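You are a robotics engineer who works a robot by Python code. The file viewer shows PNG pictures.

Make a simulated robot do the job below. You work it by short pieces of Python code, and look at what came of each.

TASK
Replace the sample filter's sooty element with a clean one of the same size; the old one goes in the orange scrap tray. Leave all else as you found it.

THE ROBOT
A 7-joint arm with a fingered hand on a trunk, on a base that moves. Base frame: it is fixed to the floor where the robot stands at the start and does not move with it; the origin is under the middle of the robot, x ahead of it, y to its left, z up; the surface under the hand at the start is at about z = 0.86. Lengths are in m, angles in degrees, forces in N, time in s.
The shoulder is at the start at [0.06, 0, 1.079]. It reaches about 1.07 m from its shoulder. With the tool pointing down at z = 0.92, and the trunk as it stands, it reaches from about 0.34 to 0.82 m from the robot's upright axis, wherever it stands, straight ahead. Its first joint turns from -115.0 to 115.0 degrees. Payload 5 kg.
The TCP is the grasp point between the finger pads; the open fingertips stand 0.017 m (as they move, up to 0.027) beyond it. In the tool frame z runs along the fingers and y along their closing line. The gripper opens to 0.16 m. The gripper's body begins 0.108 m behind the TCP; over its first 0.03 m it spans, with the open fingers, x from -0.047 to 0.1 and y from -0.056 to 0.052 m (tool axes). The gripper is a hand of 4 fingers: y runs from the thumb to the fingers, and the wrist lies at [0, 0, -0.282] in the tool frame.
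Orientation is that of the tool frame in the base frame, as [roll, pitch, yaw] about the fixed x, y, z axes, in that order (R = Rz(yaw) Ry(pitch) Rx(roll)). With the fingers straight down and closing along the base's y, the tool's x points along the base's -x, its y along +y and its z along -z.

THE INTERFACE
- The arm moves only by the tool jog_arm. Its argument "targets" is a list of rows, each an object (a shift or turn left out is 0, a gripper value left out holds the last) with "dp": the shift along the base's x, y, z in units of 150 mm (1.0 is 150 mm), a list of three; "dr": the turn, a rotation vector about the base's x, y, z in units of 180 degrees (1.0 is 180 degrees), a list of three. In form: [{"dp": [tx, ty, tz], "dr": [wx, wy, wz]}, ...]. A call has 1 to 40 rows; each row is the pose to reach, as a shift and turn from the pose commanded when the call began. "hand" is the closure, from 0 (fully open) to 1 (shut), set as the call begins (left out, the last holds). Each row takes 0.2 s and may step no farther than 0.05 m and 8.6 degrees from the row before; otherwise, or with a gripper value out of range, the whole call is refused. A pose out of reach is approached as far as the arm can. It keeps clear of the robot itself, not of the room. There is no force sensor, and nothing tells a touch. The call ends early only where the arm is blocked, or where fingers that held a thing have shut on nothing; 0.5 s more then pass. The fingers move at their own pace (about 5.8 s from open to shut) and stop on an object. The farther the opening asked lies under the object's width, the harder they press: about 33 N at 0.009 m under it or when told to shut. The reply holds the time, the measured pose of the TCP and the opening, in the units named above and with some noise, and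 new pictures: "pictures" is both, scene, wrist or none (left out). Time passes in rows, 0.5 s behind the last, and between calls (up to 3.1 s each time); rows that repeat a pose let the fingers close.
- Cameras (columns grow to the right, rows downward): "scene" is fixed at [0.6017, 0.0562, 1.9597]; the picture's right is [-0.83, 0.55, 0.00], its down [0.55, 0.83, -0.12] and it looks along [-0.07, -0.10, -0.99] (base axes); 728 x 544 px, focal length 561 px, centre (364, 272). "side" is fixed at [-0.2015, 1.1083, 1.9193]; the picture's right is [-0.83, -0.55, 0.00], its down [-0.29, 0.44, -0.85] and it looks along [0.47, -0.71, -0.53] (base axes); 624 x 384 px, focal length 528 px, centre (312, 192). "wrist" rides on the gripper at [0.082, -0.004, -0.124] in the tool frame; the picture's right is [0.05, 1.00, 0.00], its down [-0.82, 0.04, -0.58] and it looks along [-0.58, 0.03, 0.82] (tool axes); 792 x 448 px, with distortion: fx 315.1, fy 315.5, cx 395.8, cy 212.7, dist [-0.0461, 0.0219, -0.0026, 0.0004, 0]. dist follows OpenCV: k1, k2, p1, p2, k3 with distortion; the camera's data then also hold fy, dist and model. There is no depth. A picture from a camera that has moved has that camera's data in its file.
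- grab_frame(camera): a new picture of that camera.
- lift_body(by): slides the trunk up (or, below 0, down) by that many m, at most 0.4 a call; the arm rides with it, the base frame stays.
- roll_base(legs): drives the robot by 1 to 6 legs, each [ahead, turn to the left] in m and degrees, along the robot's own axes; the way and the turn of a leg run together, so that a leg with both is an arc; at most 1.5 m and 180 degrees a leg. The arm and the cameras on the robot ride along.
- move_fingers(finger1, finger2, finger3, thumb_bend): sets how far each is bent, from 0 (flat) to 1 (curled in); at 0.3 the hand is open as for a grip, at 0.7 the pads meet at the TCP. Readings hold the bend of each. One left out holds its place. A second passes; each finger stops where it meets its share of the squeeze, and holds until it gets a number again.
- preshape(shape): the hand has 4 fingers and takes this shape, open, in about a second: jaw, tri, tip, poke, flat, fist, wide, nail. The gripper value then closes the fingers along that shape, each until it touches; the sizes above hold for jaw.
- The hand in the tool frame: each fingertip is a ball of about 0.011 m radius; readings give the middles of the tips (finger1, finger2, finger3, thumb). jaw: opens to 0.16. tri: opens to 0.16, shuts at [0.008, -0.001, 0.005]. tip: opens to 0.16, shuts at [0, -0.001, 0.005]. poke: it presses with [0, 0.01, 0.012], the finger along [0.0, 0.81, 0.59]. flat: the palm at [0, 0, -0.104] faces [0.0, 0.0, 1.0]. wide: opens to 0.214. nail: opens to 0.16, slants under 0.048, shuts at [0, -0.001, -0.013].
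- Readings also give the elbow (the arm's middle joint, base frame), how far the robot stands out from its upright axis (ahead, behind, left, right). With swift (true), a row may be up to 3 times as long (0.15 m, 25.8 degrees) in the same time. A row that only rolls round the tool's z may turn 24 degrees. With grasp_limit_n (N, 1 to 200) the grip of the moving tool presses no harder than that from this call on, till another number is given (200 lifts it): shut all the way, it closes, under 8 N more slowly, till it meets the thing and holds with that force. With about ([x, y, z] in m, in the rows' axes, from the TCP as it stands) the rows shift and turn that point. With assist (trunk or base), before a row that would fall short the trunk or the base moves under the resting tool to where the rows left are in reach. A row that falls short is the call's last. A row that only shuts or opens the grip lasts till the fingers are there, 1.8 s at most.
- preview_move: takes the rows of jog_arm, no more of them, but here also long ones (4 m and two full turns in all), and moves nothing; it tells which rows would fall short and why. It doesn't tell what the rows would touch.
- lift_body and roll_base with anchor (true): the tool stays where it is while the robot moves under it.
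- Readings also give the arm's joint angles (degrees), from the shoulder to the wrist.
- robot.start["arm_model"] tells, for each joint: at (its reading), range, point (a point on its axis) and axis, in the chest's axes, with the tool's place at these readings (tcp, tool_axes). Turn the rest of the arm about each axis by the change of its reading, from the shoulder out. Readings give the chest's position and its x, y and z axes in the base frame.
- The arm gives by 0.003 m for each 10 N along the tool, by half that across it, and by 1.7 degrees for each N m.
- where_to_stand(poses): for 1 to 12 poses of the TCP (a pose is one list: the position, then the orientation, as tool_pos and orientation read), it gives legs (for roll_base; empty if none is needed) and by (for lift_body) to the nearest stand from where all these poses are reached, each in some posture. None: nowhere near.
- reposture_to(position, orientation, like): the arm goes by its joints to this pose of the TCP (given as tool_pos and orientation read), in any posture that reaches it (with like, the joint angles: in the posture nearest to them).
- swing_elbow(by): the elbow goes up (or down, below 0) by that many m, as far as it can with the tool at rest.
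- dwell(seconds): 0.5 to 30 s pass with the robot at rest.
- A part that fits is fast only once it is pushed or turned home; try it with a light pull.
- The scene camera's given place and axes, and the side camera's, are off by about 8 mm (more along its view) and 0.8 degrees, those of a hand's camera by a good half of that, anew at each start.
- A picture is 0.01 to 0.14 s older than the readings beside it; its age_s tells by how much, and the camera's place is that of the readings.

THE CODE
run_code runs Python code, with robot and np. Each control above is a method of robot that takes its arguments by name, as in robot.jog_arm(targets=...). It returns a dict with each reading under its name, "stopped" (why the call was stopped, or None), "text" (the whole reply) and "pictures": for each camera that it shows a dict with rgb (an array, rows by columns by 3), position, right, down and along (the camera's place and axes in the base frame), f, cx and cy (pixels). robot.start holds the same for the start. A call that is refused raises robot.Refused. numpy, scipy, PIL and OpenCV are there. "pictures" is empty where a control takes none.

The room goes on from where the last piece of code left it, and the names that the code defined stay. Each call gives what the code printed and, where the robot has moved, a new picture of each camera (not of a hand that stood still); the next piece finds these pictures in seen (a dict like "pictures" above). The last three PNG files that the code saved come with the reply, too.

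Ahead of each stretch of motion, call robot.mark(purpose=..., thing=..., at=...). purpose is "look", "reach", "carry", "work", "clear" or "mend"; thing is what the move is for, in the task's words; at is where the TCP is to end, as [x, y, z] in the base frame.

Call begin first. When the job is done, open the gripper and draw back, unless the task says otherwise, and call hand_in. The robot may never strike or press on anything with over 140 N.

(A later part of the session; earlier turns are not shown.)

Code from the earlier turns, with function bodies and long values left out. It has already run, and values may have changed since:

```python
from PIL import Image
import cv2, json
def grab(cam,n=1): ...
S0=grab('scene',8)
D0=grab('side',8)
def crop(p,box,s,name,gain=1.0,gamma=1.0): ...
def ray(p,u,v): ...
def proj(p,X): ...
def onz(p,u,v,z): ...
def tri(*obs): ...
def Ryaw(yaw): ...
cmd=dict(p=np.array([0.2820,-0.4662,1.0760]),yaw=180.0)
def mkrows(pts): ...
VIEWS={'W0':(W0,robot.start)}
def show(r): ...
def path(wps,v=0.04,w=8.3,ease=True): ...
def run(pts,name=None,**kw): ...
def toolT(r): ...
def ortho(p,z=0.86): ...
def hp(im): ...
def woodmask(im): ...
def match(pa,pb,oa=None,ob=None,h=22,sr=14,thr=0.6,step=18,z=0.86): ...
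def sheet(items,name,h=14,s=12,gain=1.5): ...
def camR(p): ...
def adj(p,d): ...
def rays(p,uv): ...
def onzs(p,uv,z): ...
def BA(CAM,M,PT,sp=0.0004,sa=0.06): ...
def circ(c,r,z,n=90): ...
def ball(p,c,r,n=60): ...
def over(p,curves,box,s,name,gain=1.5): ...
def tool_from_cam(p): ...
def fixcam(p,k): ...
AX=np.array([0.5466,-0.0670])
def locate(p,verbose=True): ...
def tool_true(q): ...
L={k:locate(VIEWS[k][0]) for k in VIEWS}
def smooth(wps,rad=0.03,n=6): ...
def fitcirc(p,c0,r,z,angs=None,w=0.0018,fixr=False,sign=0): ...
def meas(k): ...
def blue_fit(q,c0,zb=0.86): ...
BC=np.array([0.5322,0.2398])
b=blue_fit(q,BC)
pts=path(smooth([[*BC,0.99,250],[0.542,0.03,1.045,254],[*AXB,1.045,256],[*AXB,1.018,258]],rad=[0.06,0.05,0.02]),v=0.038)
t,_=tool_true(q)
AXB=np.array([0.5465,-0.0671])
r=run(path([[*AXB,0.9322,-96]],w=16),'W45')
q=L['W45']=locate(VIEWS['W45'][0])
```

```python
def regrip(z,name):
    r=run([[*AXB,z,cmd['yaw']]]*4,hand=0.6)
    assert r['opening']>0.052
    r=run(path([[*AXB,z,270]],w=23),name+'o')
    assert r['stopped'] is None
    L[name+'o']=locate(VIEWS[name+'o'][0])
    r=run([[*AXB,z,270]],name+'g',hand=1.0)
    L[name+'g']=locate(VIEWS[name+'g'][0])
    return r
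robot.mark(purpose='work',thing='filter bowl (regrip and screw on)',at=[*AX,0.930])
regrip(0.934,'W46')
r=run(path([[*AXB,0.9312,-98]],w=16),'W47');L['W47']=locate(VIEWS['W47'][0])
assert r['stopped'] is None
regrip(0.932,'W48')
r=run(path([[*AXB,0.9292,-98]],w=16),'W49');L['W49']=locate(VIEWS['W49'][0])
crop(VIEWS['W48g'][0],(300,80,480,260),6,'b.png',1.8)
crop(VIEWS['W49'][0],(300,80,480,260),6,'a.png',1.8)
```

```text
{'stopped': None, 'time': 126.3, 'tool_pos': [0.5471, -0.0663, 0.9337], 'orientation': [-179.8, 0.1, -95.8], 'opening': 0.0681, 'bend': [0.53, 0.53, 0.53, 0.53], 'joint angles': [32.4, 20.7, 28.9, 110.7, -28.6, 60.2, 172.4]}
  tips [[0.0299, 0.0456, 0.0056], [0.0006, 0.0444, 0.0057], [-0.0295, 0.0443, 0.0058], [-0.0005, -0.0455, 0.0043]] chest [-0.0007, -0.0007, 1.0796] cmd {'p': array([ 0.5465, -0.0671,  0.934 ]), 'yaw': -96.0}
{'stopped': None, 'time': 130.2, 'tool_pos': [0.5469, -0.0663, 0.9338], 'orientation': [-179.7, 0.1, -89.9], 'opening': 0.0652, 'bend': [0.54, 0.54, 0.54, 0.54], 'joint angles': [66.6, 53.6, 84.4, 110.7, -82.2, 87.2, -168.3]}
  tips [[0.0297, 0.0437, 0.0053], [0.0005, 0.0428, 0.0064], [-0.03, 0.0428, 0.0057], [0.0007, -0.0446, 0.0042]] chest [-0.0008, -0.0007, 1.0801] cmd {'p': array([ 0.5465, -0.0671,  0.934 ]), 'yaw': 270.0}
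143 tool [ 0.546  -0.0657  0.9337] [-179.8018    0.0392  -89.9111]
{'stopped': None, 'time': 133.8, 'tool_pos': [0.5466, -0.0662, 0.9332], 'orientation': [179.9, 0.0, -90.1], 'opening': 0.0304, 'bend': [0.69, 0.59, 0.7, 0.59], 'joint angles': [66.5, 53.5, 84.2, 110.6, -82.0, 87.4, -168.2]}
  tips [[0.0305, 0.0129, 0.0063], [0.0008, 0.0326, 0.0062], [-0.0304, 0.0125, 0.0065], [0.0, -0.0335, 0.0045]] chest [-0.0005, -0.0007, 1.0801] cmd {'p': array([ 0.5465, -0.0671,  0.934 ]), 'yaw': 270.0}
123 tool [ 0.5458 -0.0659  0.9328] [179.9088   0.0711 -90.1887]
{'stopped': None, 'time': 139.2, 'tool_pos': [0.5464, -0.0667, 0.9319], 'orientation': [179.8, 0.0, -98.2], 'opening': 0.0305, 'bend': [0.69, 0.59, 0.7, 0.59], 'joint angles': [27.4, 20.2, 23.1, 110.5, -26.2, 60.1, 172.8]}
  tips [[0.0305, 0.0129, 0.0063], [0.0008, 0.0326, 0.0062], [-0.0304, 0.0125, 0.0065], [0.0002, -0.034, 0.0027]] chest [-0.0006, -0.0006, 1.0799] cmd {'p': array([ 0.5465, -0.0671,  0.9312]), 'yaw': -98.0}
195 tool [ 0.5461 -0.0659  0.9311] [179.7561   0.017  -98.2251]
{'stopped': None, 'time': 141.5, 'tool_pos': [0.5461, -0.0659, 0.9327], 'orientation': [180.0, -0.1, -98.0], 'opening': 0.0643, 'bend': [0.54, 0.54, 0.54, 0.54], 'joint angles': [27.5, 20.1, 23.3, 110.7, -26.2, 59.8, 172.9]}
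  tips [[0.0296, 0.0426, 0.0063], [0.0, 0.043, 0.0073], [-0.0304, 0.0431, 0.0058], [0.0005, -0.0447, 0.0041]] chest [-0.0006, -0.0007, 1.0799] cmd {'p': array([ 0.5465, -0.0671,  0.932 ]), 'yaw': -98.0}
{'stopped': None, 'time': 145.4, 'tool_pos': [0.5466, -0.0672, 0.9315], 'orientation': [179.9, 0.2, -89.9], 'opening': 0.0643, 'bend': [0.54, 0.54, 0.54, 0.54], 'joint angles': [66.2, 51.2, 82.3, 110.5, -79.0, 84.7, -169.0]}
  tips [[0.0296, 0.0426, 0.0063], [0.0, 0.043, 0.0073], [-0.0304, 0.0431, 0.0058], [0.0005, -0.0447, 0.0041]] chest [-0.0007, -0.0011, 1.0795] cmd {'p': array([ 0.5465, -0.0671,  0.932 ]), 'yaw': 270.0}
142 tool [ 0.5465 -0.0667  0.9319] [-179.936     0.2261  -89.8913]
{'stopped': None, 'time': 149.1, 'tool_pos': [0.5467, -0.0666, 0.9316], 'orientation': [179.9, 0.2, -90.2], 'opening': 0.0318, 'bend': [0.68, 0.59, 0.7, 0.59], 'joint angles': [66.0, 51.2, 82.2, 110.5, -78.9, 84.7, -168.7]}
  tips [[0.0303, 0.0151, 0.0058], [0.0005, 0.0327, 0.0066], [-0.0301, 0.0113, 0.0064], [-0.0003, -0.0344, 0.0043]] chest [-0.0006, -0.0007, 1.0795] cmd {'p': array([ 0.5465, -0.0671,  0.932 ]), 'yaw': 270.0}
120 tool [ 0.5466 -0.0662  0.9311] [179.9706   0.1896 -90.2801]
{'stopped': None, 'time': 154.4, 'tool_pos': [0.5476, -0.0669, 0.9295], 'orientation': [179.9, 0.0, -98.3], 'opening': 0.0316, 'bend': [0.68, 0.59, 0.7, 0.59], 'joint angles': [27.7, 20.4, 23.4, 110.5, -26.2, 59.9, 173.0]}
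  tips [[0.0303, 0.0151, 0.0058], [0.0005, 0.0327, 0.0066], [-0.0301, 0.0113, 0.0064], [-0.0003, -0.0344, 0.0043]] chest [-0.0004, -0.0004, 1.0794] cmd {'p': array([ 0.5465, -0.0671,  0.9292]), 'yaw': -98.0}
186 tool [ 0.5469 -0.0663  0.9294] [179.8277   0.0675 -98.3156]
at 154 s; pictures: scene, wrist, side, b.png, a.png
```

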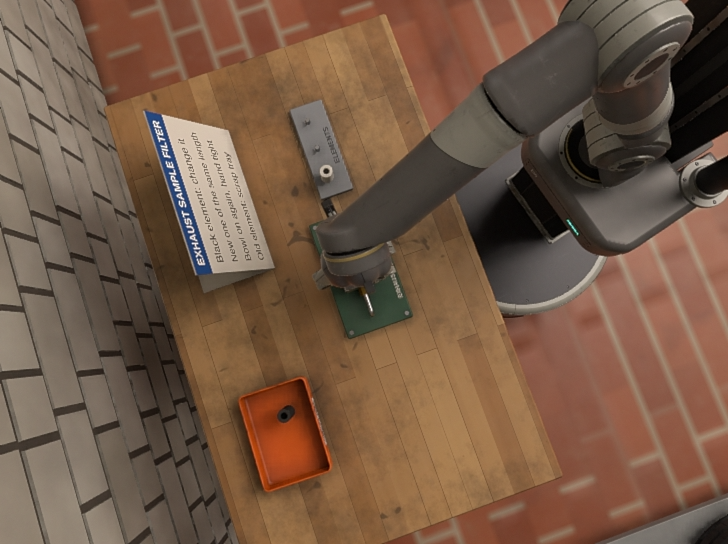

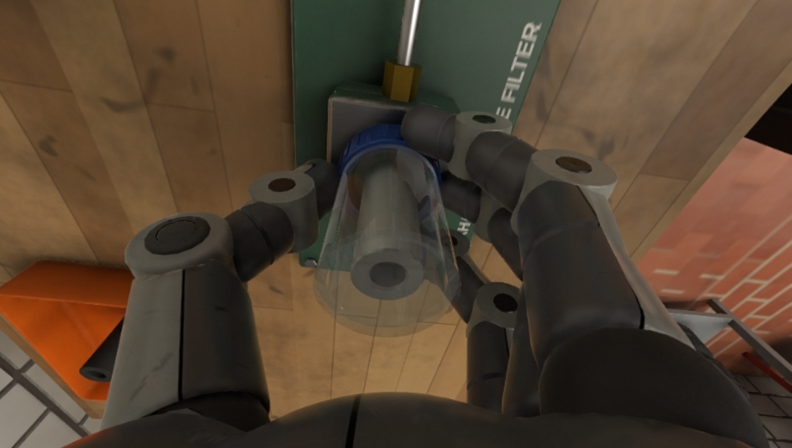

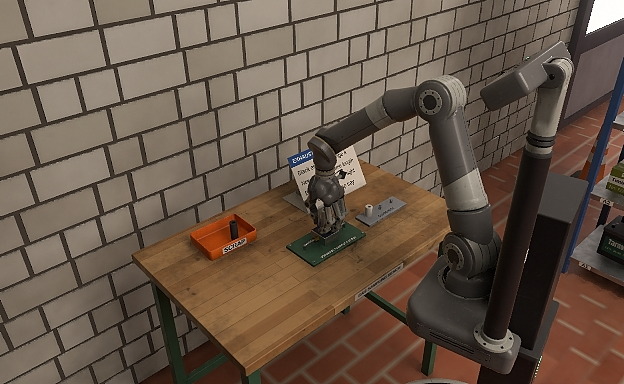

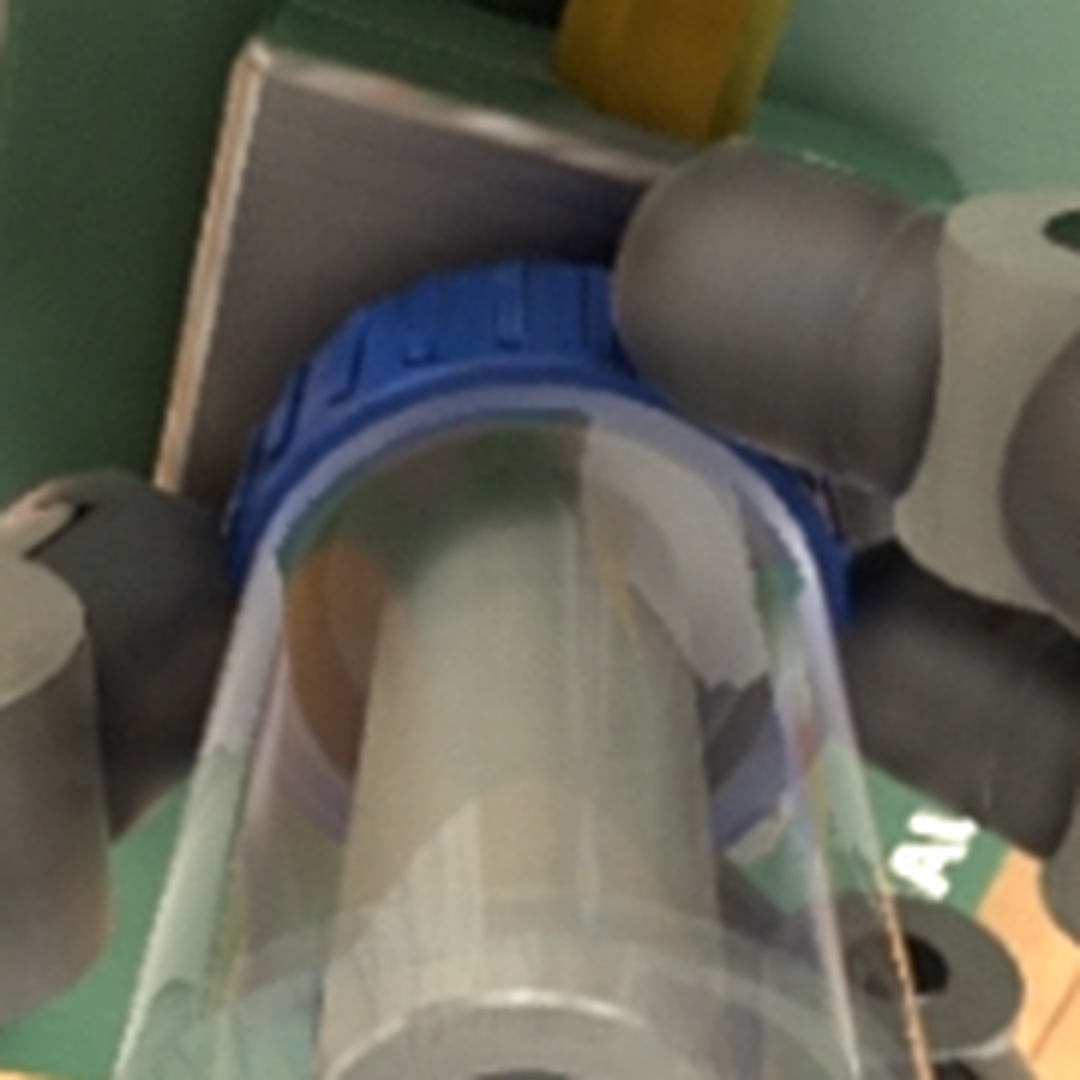

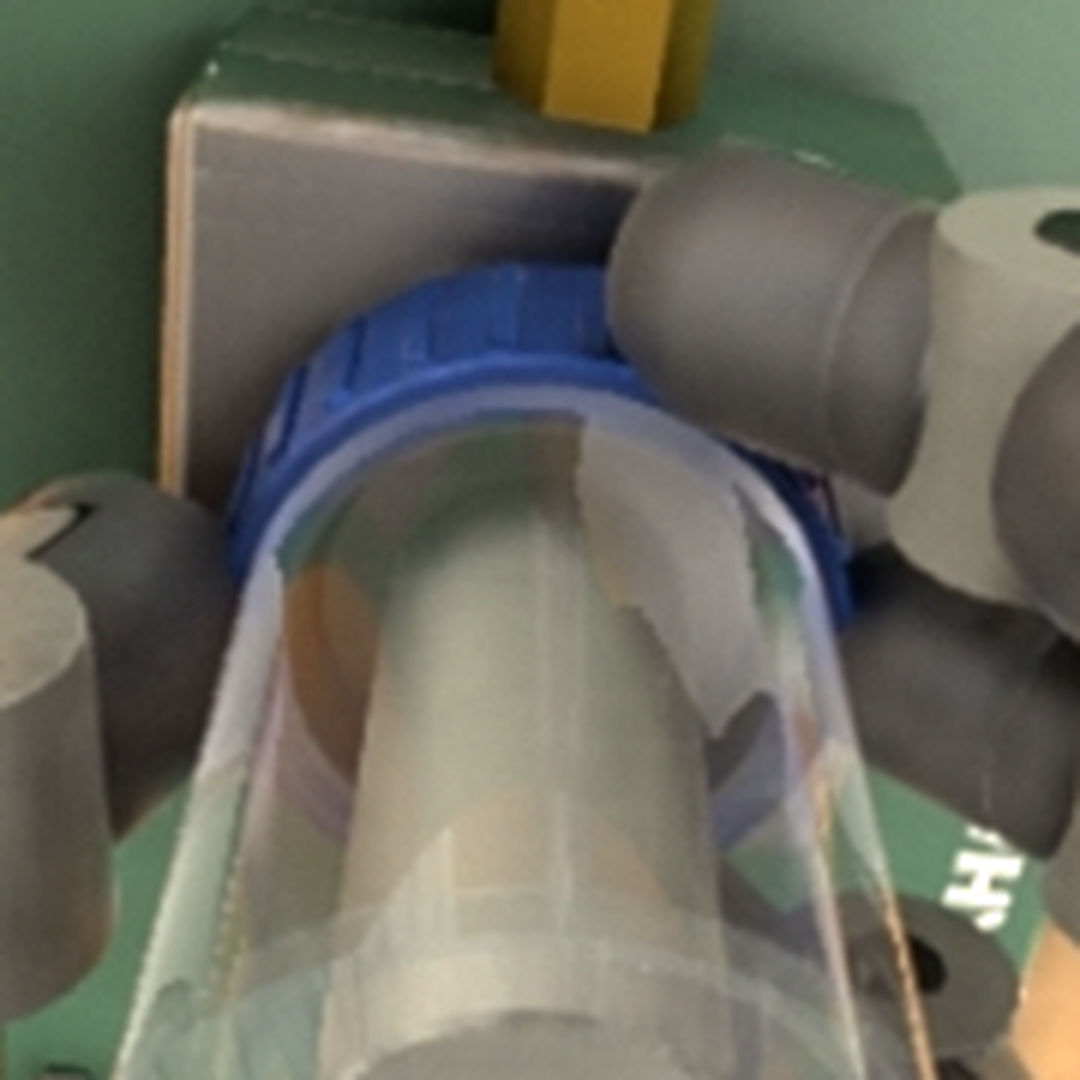

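```python
robot.mark(purpose='work',thing='filter bowl (regrip and tighten)',at=[*AX,0.928])
regrip(0.9303,'W50')
r=run(path([[*AXB,0.928,-45]],w=16),'W51');L['W51']=locate(VIEWS['W51'][0])
crop(VIEWS['W50g'][0],(300,80,480,260),6,'b.png',1.8)
crop(VIEWS['W51'][0],(300,80,480,260),6,'a.png',1.8)
```

```text
{'stopped': None, 'time': 155.7, 'tool_pos': [0.5457, -0.0665, 0.9305], 'orientation': [179.9, -0.1, -97.9], 'opening': 0.0691, 'bend': [0.54, 0.53, 0.53, 0.52], 'joint angles': [27.8, 20.2, 23.5, 110.7, -26.3, 59.9, 172.6]}
  tips [[0.0299, 0.0426, 0.0063], [0.0001, 0.0449, 0.0069], [-0.0297, 0.0441, 0.0059], [0.0003, -0.0482, 0.0046]] chest [-0.0008, -0.0007, 1.0795] cmd {'p': array([ 0.5465, -0.0671,  0.9303]), 'yaw': -98.0}
{'stopped': None, 'time': 159.6, 'tool_pos': [0.547, -0.0676, 0.93], 'orientation': [-180.0, 0.3, -90.0], 'opening': 0.0643, 'bend': [0.54, 0.54, 0.54, 0.54], 'joint angles': [66.1, 51.2, 82.1, 110.5, -78.8, 84.5, -168.9]}
  tips [[0.03, 0.0417, 0.0061], [0.0006, 0.0434, 0.0071], [-0.0298, 0.0427, 0.0057], [0.0004, -0.045, 0.0037]] chest [-0.0007, -0.0011, 1.0792] cmd {'p': array([ 0.5465, -0.0671,  0.9303]), 'yaw': 270.0}
139 tool [ 0.5465 -0.0669  0.9303] [-179.9693    0.3253  -90.0497]
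{'stopped': None, 'time': 162.5, 'tool_pos': [0.5472, -0.0672, 0.9297], 'orientation': [179.9, 0.3, -90.3], 'opening': 0.0342, 'bend': [0.68, 0.58, 0.69, 0.58], 'joint angles': [66.0, 51.2, 81.9, 110.4, -78.7, 84.6, -168.8]}
  tips [[0.03, 0.0149, 0.0057], [-0.0005, 0.0334, 0.006], [-0.0299, 0.0134, 0.0059], [-0.0001, -0.0337, 0.0028]] chest [-0.0006, -0.0007, 1.0792] cmd {'p': array([ 0.5465, -0.0671,  0.9303]), 'yaw': 270.0}
112 tool [ 0.5467 -0.0666  0.9299] [179.9073   0.3106 -90.3273]
{'stopped': None, 'time': 167.1, 'tool_pos': [0.548, -0.0655, 0.9293], 'orientation': [180.0, -0.1, -45.1], 'opening': 0.0336, 'bend': [0.69, 0.58, 0.69, 0.58], 'joint angles': [46.6, 25.7, 46.9, 110.7, -40.2, 62.4, 130.0]}
  tips [[0.0304, 0.0131, 0.0061], [-0.0005, 0.0334, 0.006], [-0.0299, 0.0132, 0.0064], [-0.0001, -0.0337, 0.0028]] chest [-0.0008, -0.0006, 1.0793] cmd {'p': array([ 0.5465, -0.0671,  0.928 ]), 'yaw': -45.0}
154 tool [ 0.5468 -0.0664  0.9283] [-179.9685   -0.0485  -45.0832]
at 167 s; pictures: scene, wrist, side, b.png, a.png
```

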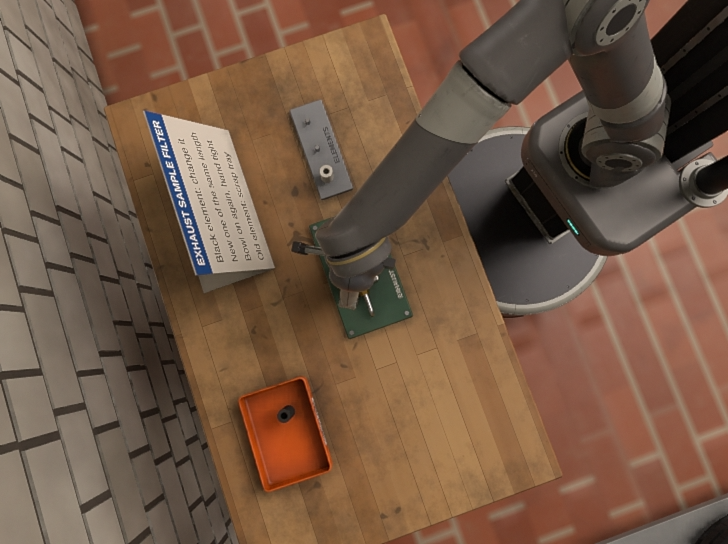

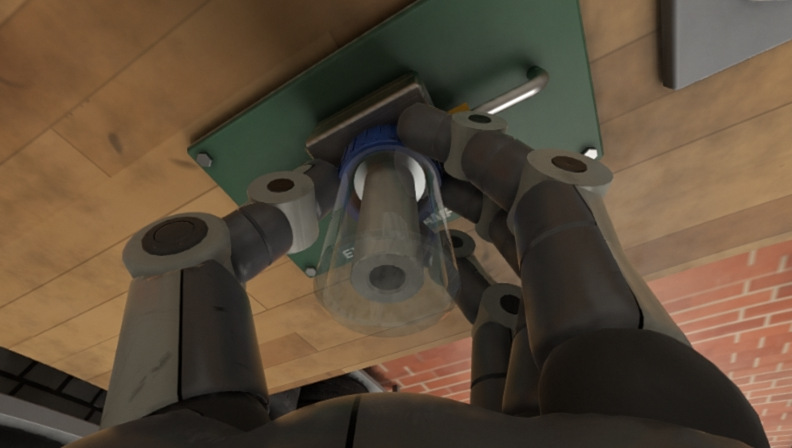

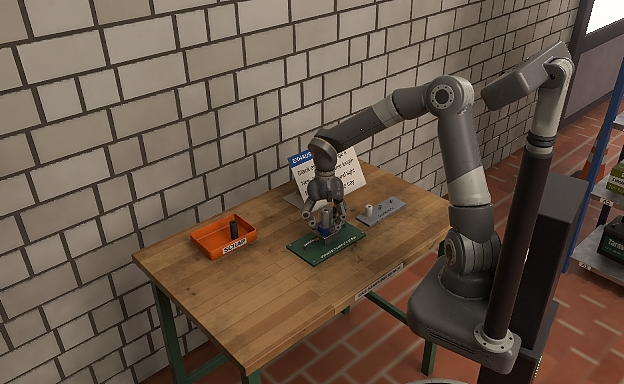

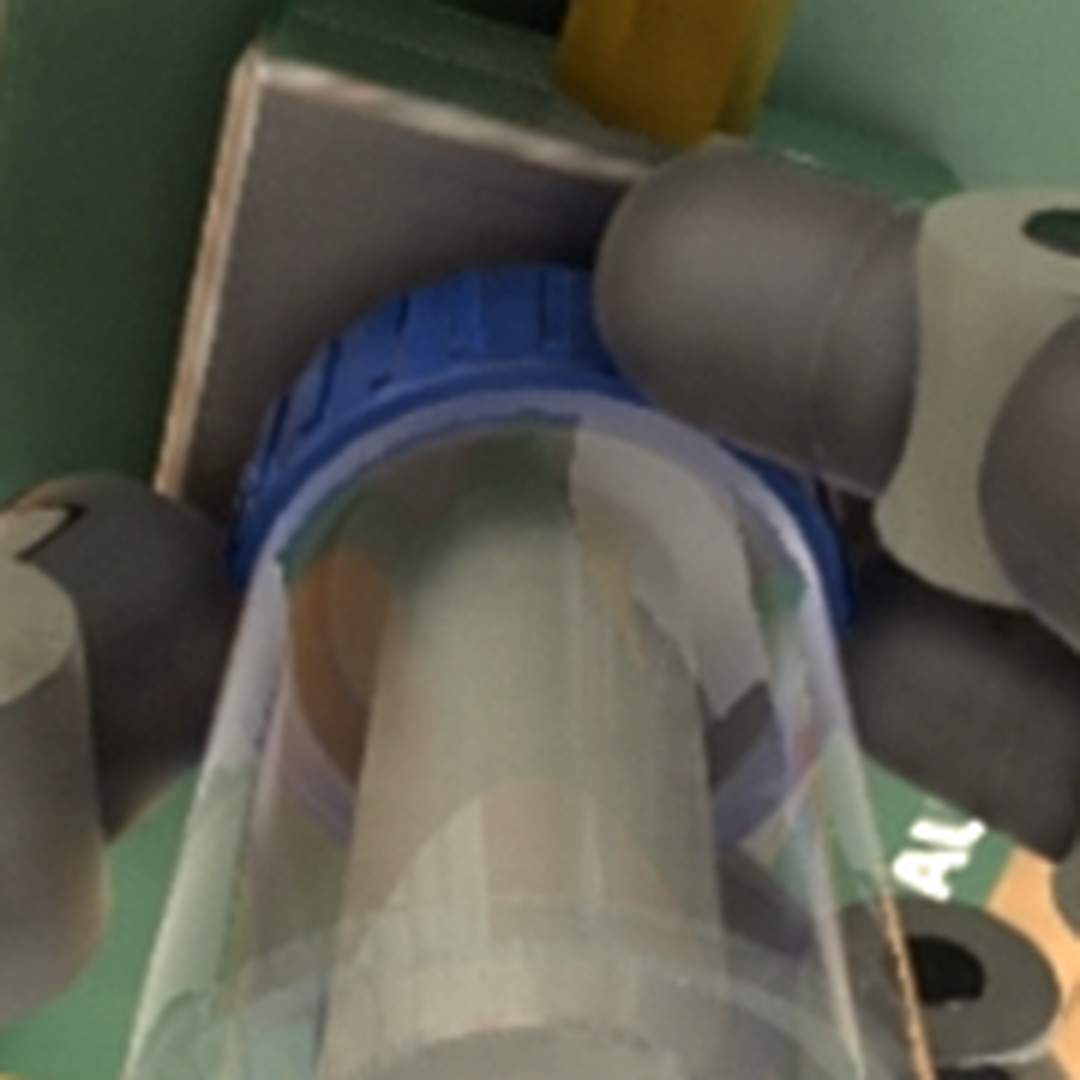

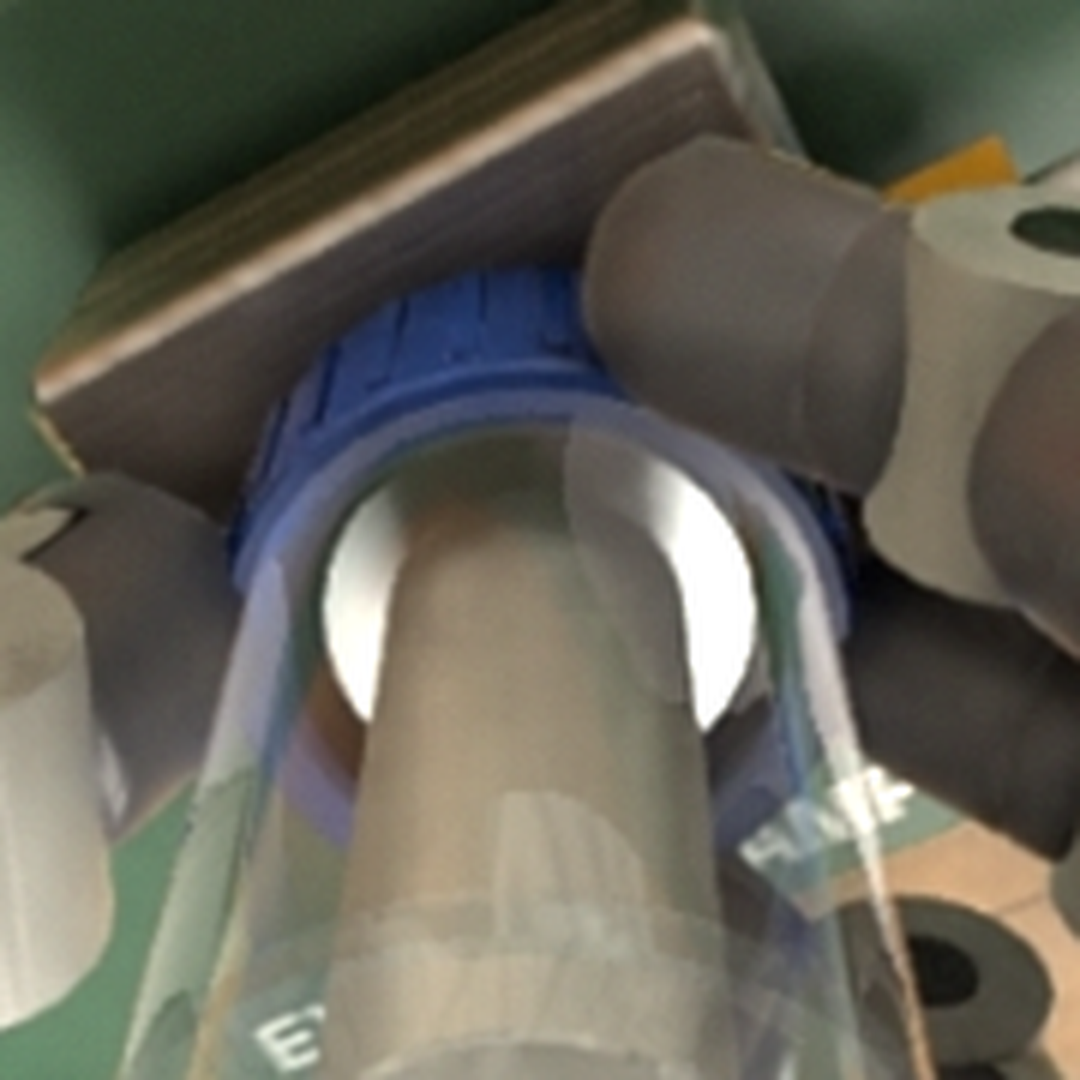

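```python
robot.mark(purpose='work',thing='filter bowl (hand tight)',at=[*AX,0.928])
r=run(path([[*AXB,0.9277,-77]],w=6),'W52');L['W52']=locate(VIEWS['W52'][0])
crop(VIEWS['W52'][0],(300,80,480,260),6,'a.png',1.8)
```

```text
{'stopped': None, 'time': 168.8, 'tool_pos': [0.547, -0.0673, 0.9276], 'orientation': [-179.9, 0.0, -76.0], 'opening': 0.0346, 'bend': [0.7, 0.59, 0.69, 0.58], 'joint angles': [41.7, 23.9, 40.5, 110.7, -35.9, 61.1, 158.0]}
  tips [[0.0302, 0.0117, 0.0047], [-0.0005, 0.0334, 0.006], [-0.0302, 0.0128, 0.0052], [-0.0001, -0.0337, 0.0028]] chest [0.0006, -0.0004, 1.08] cmd {'p': array([ 0.5465, -0.0671,  0.9277]), 'yaw': -77.0}
93 tool [ 0.5472 -0.0669  0.9278] [-179.9869    0.0073  -75.9032]
at 169 s; pictures: scene, wrist, side, a.png
```

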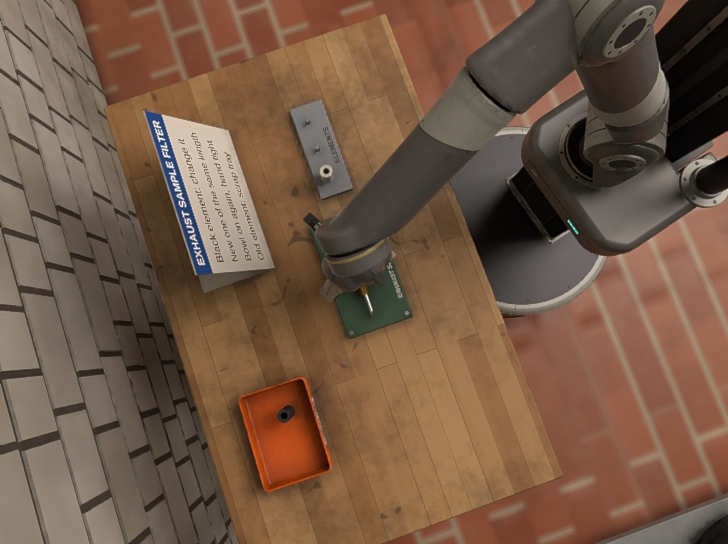

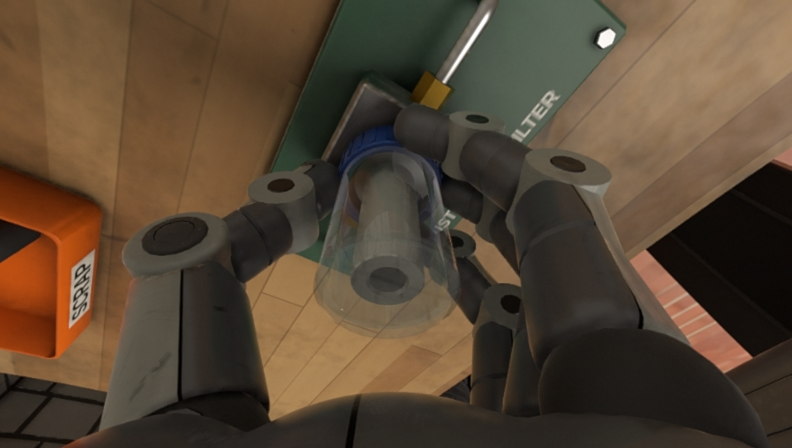

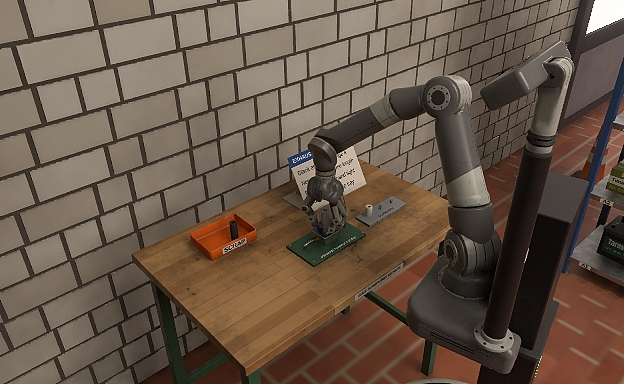

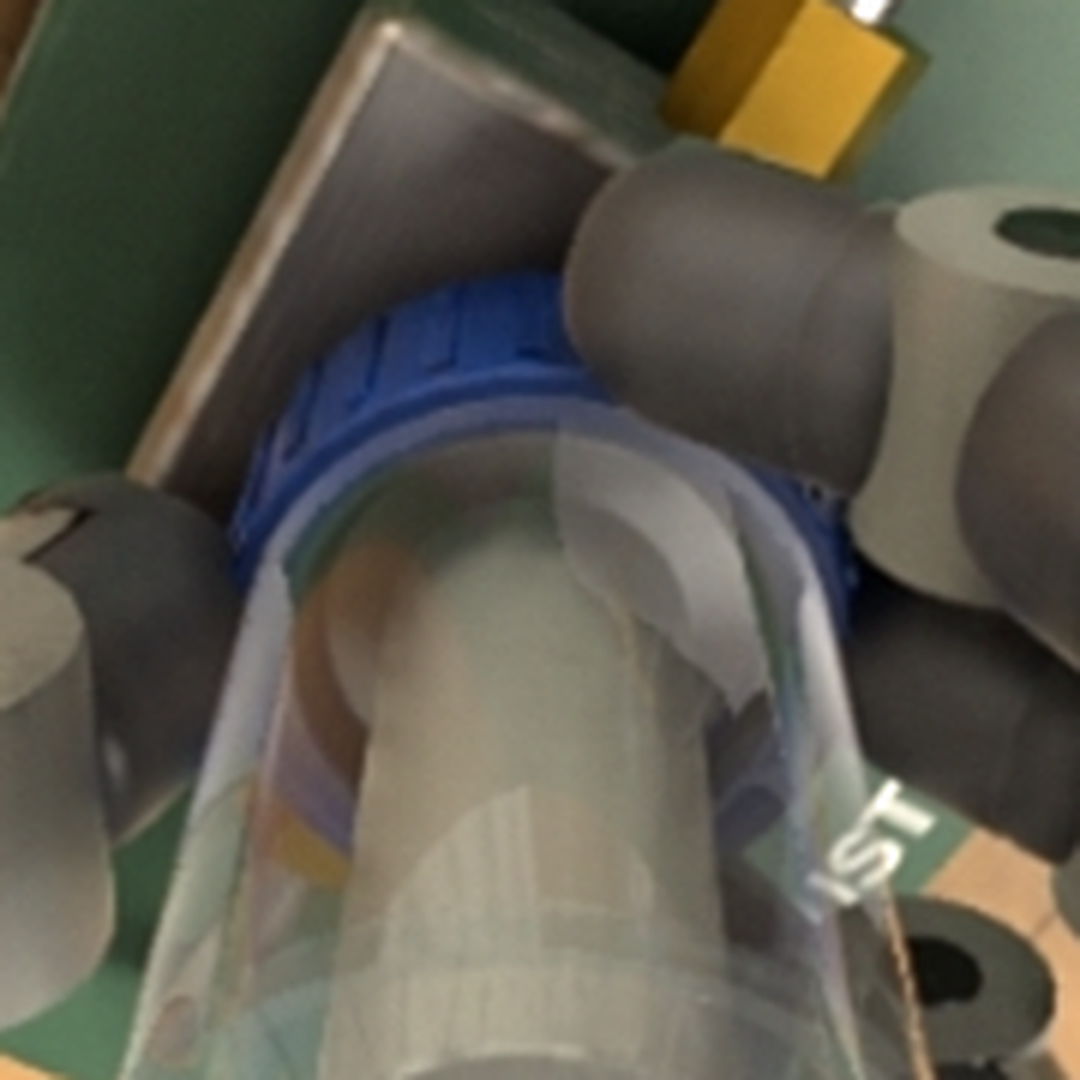

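```python
r=run([[*AXB,0.9277,-80],[*AXB,0.9277,-83]],'W53');L['W53']=locate(VIEWS['W53'][0])
crop(VIEWS['W53'][0],(300,80,480,260),6,'a.png',1.8)
def unwrap(q,a0,a1,c=AX):
    A,Z=np.meshgrid(np.radians(np.arange(a0,a1,0.1)),np.arange(0.930,0.900,-0.0002))
    X=np.stack([c[0]+.0255*np.cos(A),c[1]+.0255*np.sin(A),Z],-1).reshape(-1,3)
    uv=(proj(q,X)-0.5).reshape(*A.shape,2).astype(np.float32)
    return np.clip(cv2.remap(q['rgb'],uv[...,0],uv[...,1],cv2.INTER_CUBIC)*2.2,0,255).astype(np.uint8)
Image.fromarray(np.vstack([unwrap(L[k],-110,10) for k in('W4','W5','W51','W52','W53')])).save('b.png')
```

```text
{'stopped': None, 'time': 169.5, 'tool_pos': [0.5469, -0.0664, 0.9282], 'orientation': [-180.0, -0.1, -81.8], 'opening': 0.0337, 'bend': [0.71, 0.59, 0.68, 0.58], 'joint angles': [41.8, 23.9, 40.6, 110.7, -36.0, 61.2, 163.7]}
  tips [[0.0297, 0.009, 0.0052], [0.0001, 0.0332, 0.0046], [-0.0301, 0.0151, 0.006], [0.0, -0.0331, 0.003]] chest [-0.0002, -0.0005, 1.0776] cmd {'p': array([ 0.5465, -0.0671,  0.9277]), 'yaw': -83.0}
102 tool [ 0.5471 -0.0676  0.9276] [-179.968     0.0314  -81.8274]
at 170 s; pictures: scene, wrist, side, a.png, b.png
```

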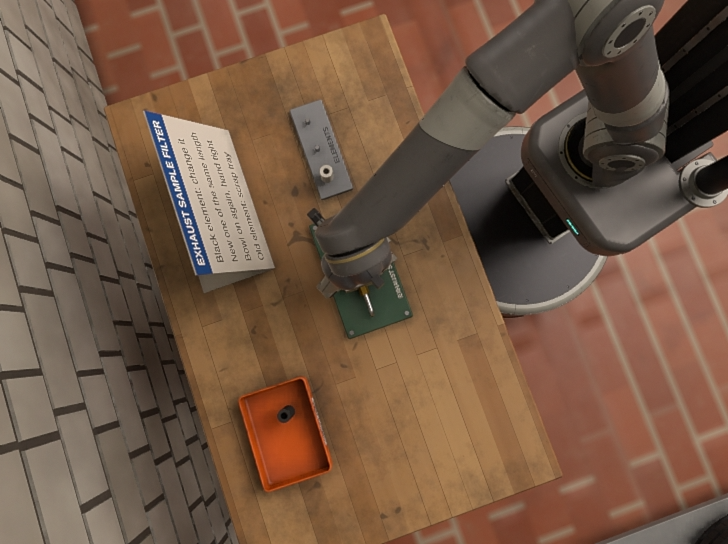

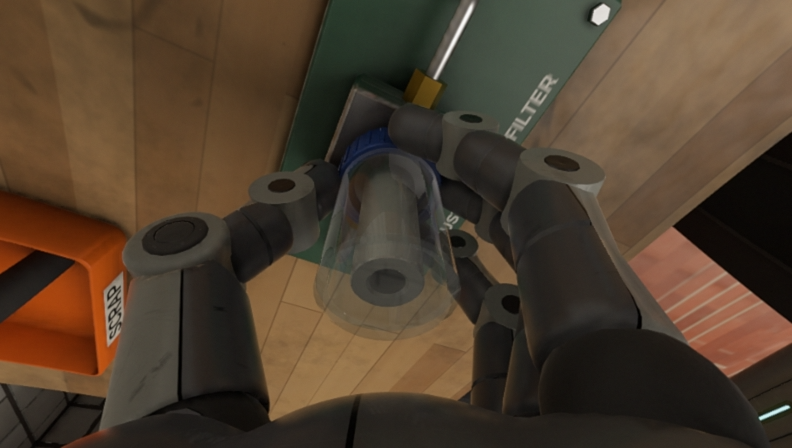

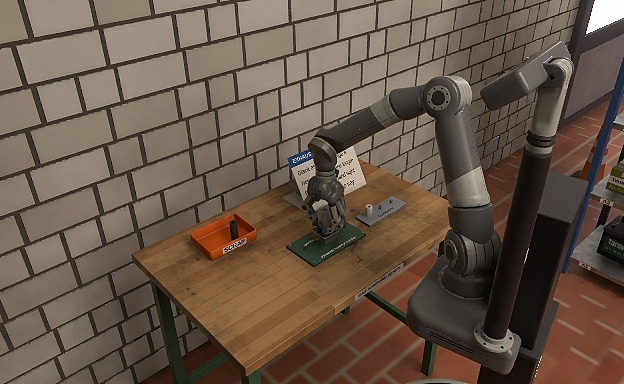

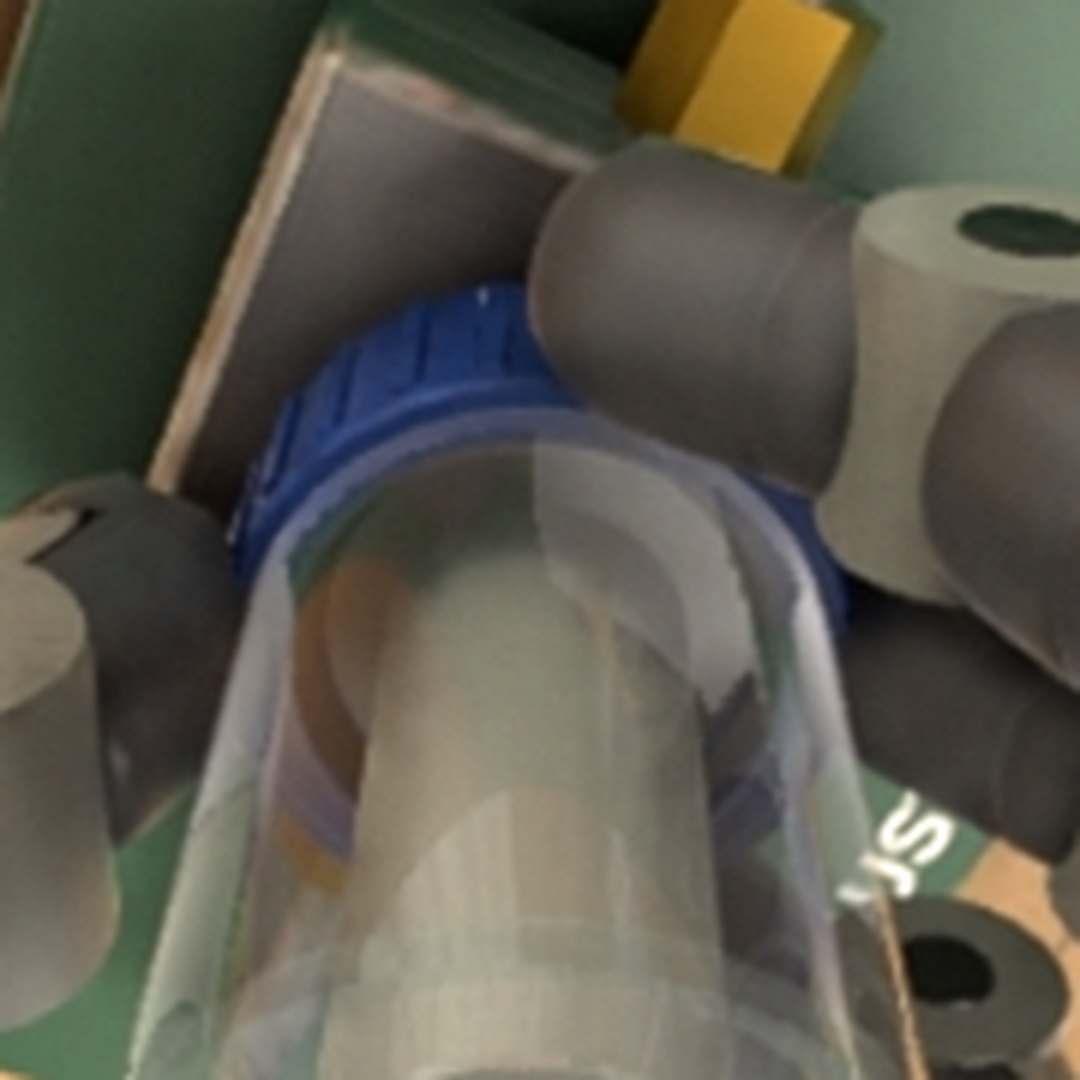

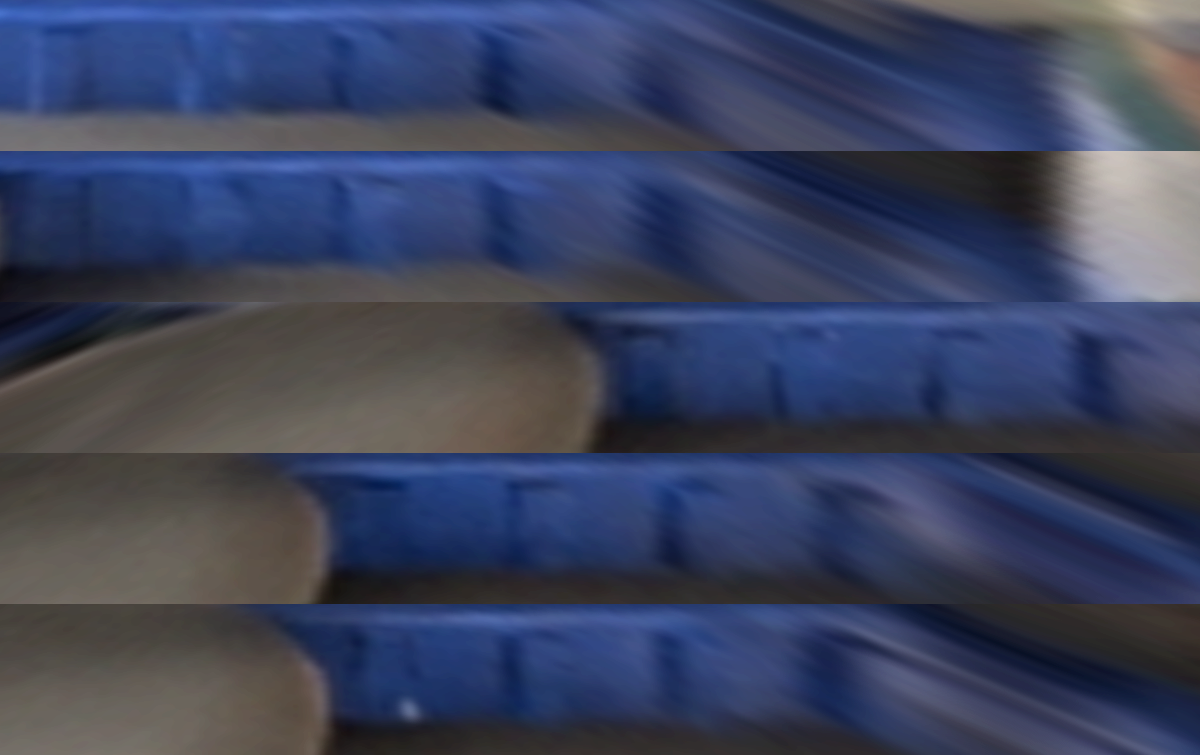

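```python
robot.mark(purpose='clear',thing='filter bowl',at=[0.44,-0.16,1.11])
r=run([[*AXB,0.928,-82.5]]*4,'W54',hand=0.45)
assert r['opening']>0.052
L['W54']=locate(VIEWS['W54'][0])
r=run(path(smooth([[*AXB,1.07,-80],[0.44,-0.16,1.11,-70]],rad=0.04),v=0.04),'W55',hand=0.2)
L['W55']=locate(VIEWS['W55'][0])
SF=grab('scene',8);DF=grab('side',8)
Image.fromarray(np.vstack([unwrap(L[k],-150,-30) for k in('W4','W54')])).save('b.png')
def big(p,box,s):return np.array(Image.fromarray(np.clip(p['rgb']*1.4,0,255).astype(np.uint8)).crop(box).resize(((box[2]-box[0])*s,(box[3]-box[1])*s),Image.LANCZOS))
Image.fromarray(np.vstack([big(p,(180,160,420,275),6) for p in(D0,DF)])).save('a.png')
Image.fromarray(np.hstack([big(p,(130,80,440,510),2) for p in(S0,SF)])).save('c.png')
```

```text
{'stopped': None, 'time': 170.8, 'tool_pos': [0.5458, -0.0671, 0.9281], 'orientation': [179.9, 0.0, -82.6], 'opening': 0.0925, 'bend': [0.48, 0.46, 0.47, 0.47], 'joint angles': [41.6, 23.6, 40.5, 110.8, -35.8, 61.3, 164.5]}
  tips [[0.0301, 0.0551, 0.006], [-0.0001, 0.0581, 0.0068], [-0.03, 0.0558, 0.0064], [0.0003, -0.0594, 0.0038]] chest [-0.0005, -0.0005, 1.0776] cmd {'p': array([ 0.5465, -0.0671,  0.928 ]), 'yaw': -82.5}
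129 tool [ 0.5456 -0.0664  0.9283] [179.967    0.0214 -82.64  ]
{'stopped': None, 'time': 172.9, 'tool_pos': [0.4393, -0.1601, 1.1106], 'orientation': [-179.8, -0.2, -69.6], 'opening': 0.1268, 'bend': [0.38, 0.38, 0.38, 0.38], 'joint angles': [60.1, -3.3, 35.7, 109.1, -23.4, 87.2, 109.2]}
  tips [[0.0303, 0.0736, 0.0057], [-0.0003, 0.0739, 0.0062], [-0.0307, 0.0745, 0.0055], [0.0, -0.077, 0.004]] chest [-0.0005, -0.0004, 1.0779] cmd {'p': array([ 0.44, -0.16,  1.11]), 'yaw': -70.0}
308 tool [ 0.4381 -0.1604  1.1119] [-179.7738    0.0399  -69.8058]
at 173 s; pictures: scene, wrist, side, b.png, a.png, c.png
```

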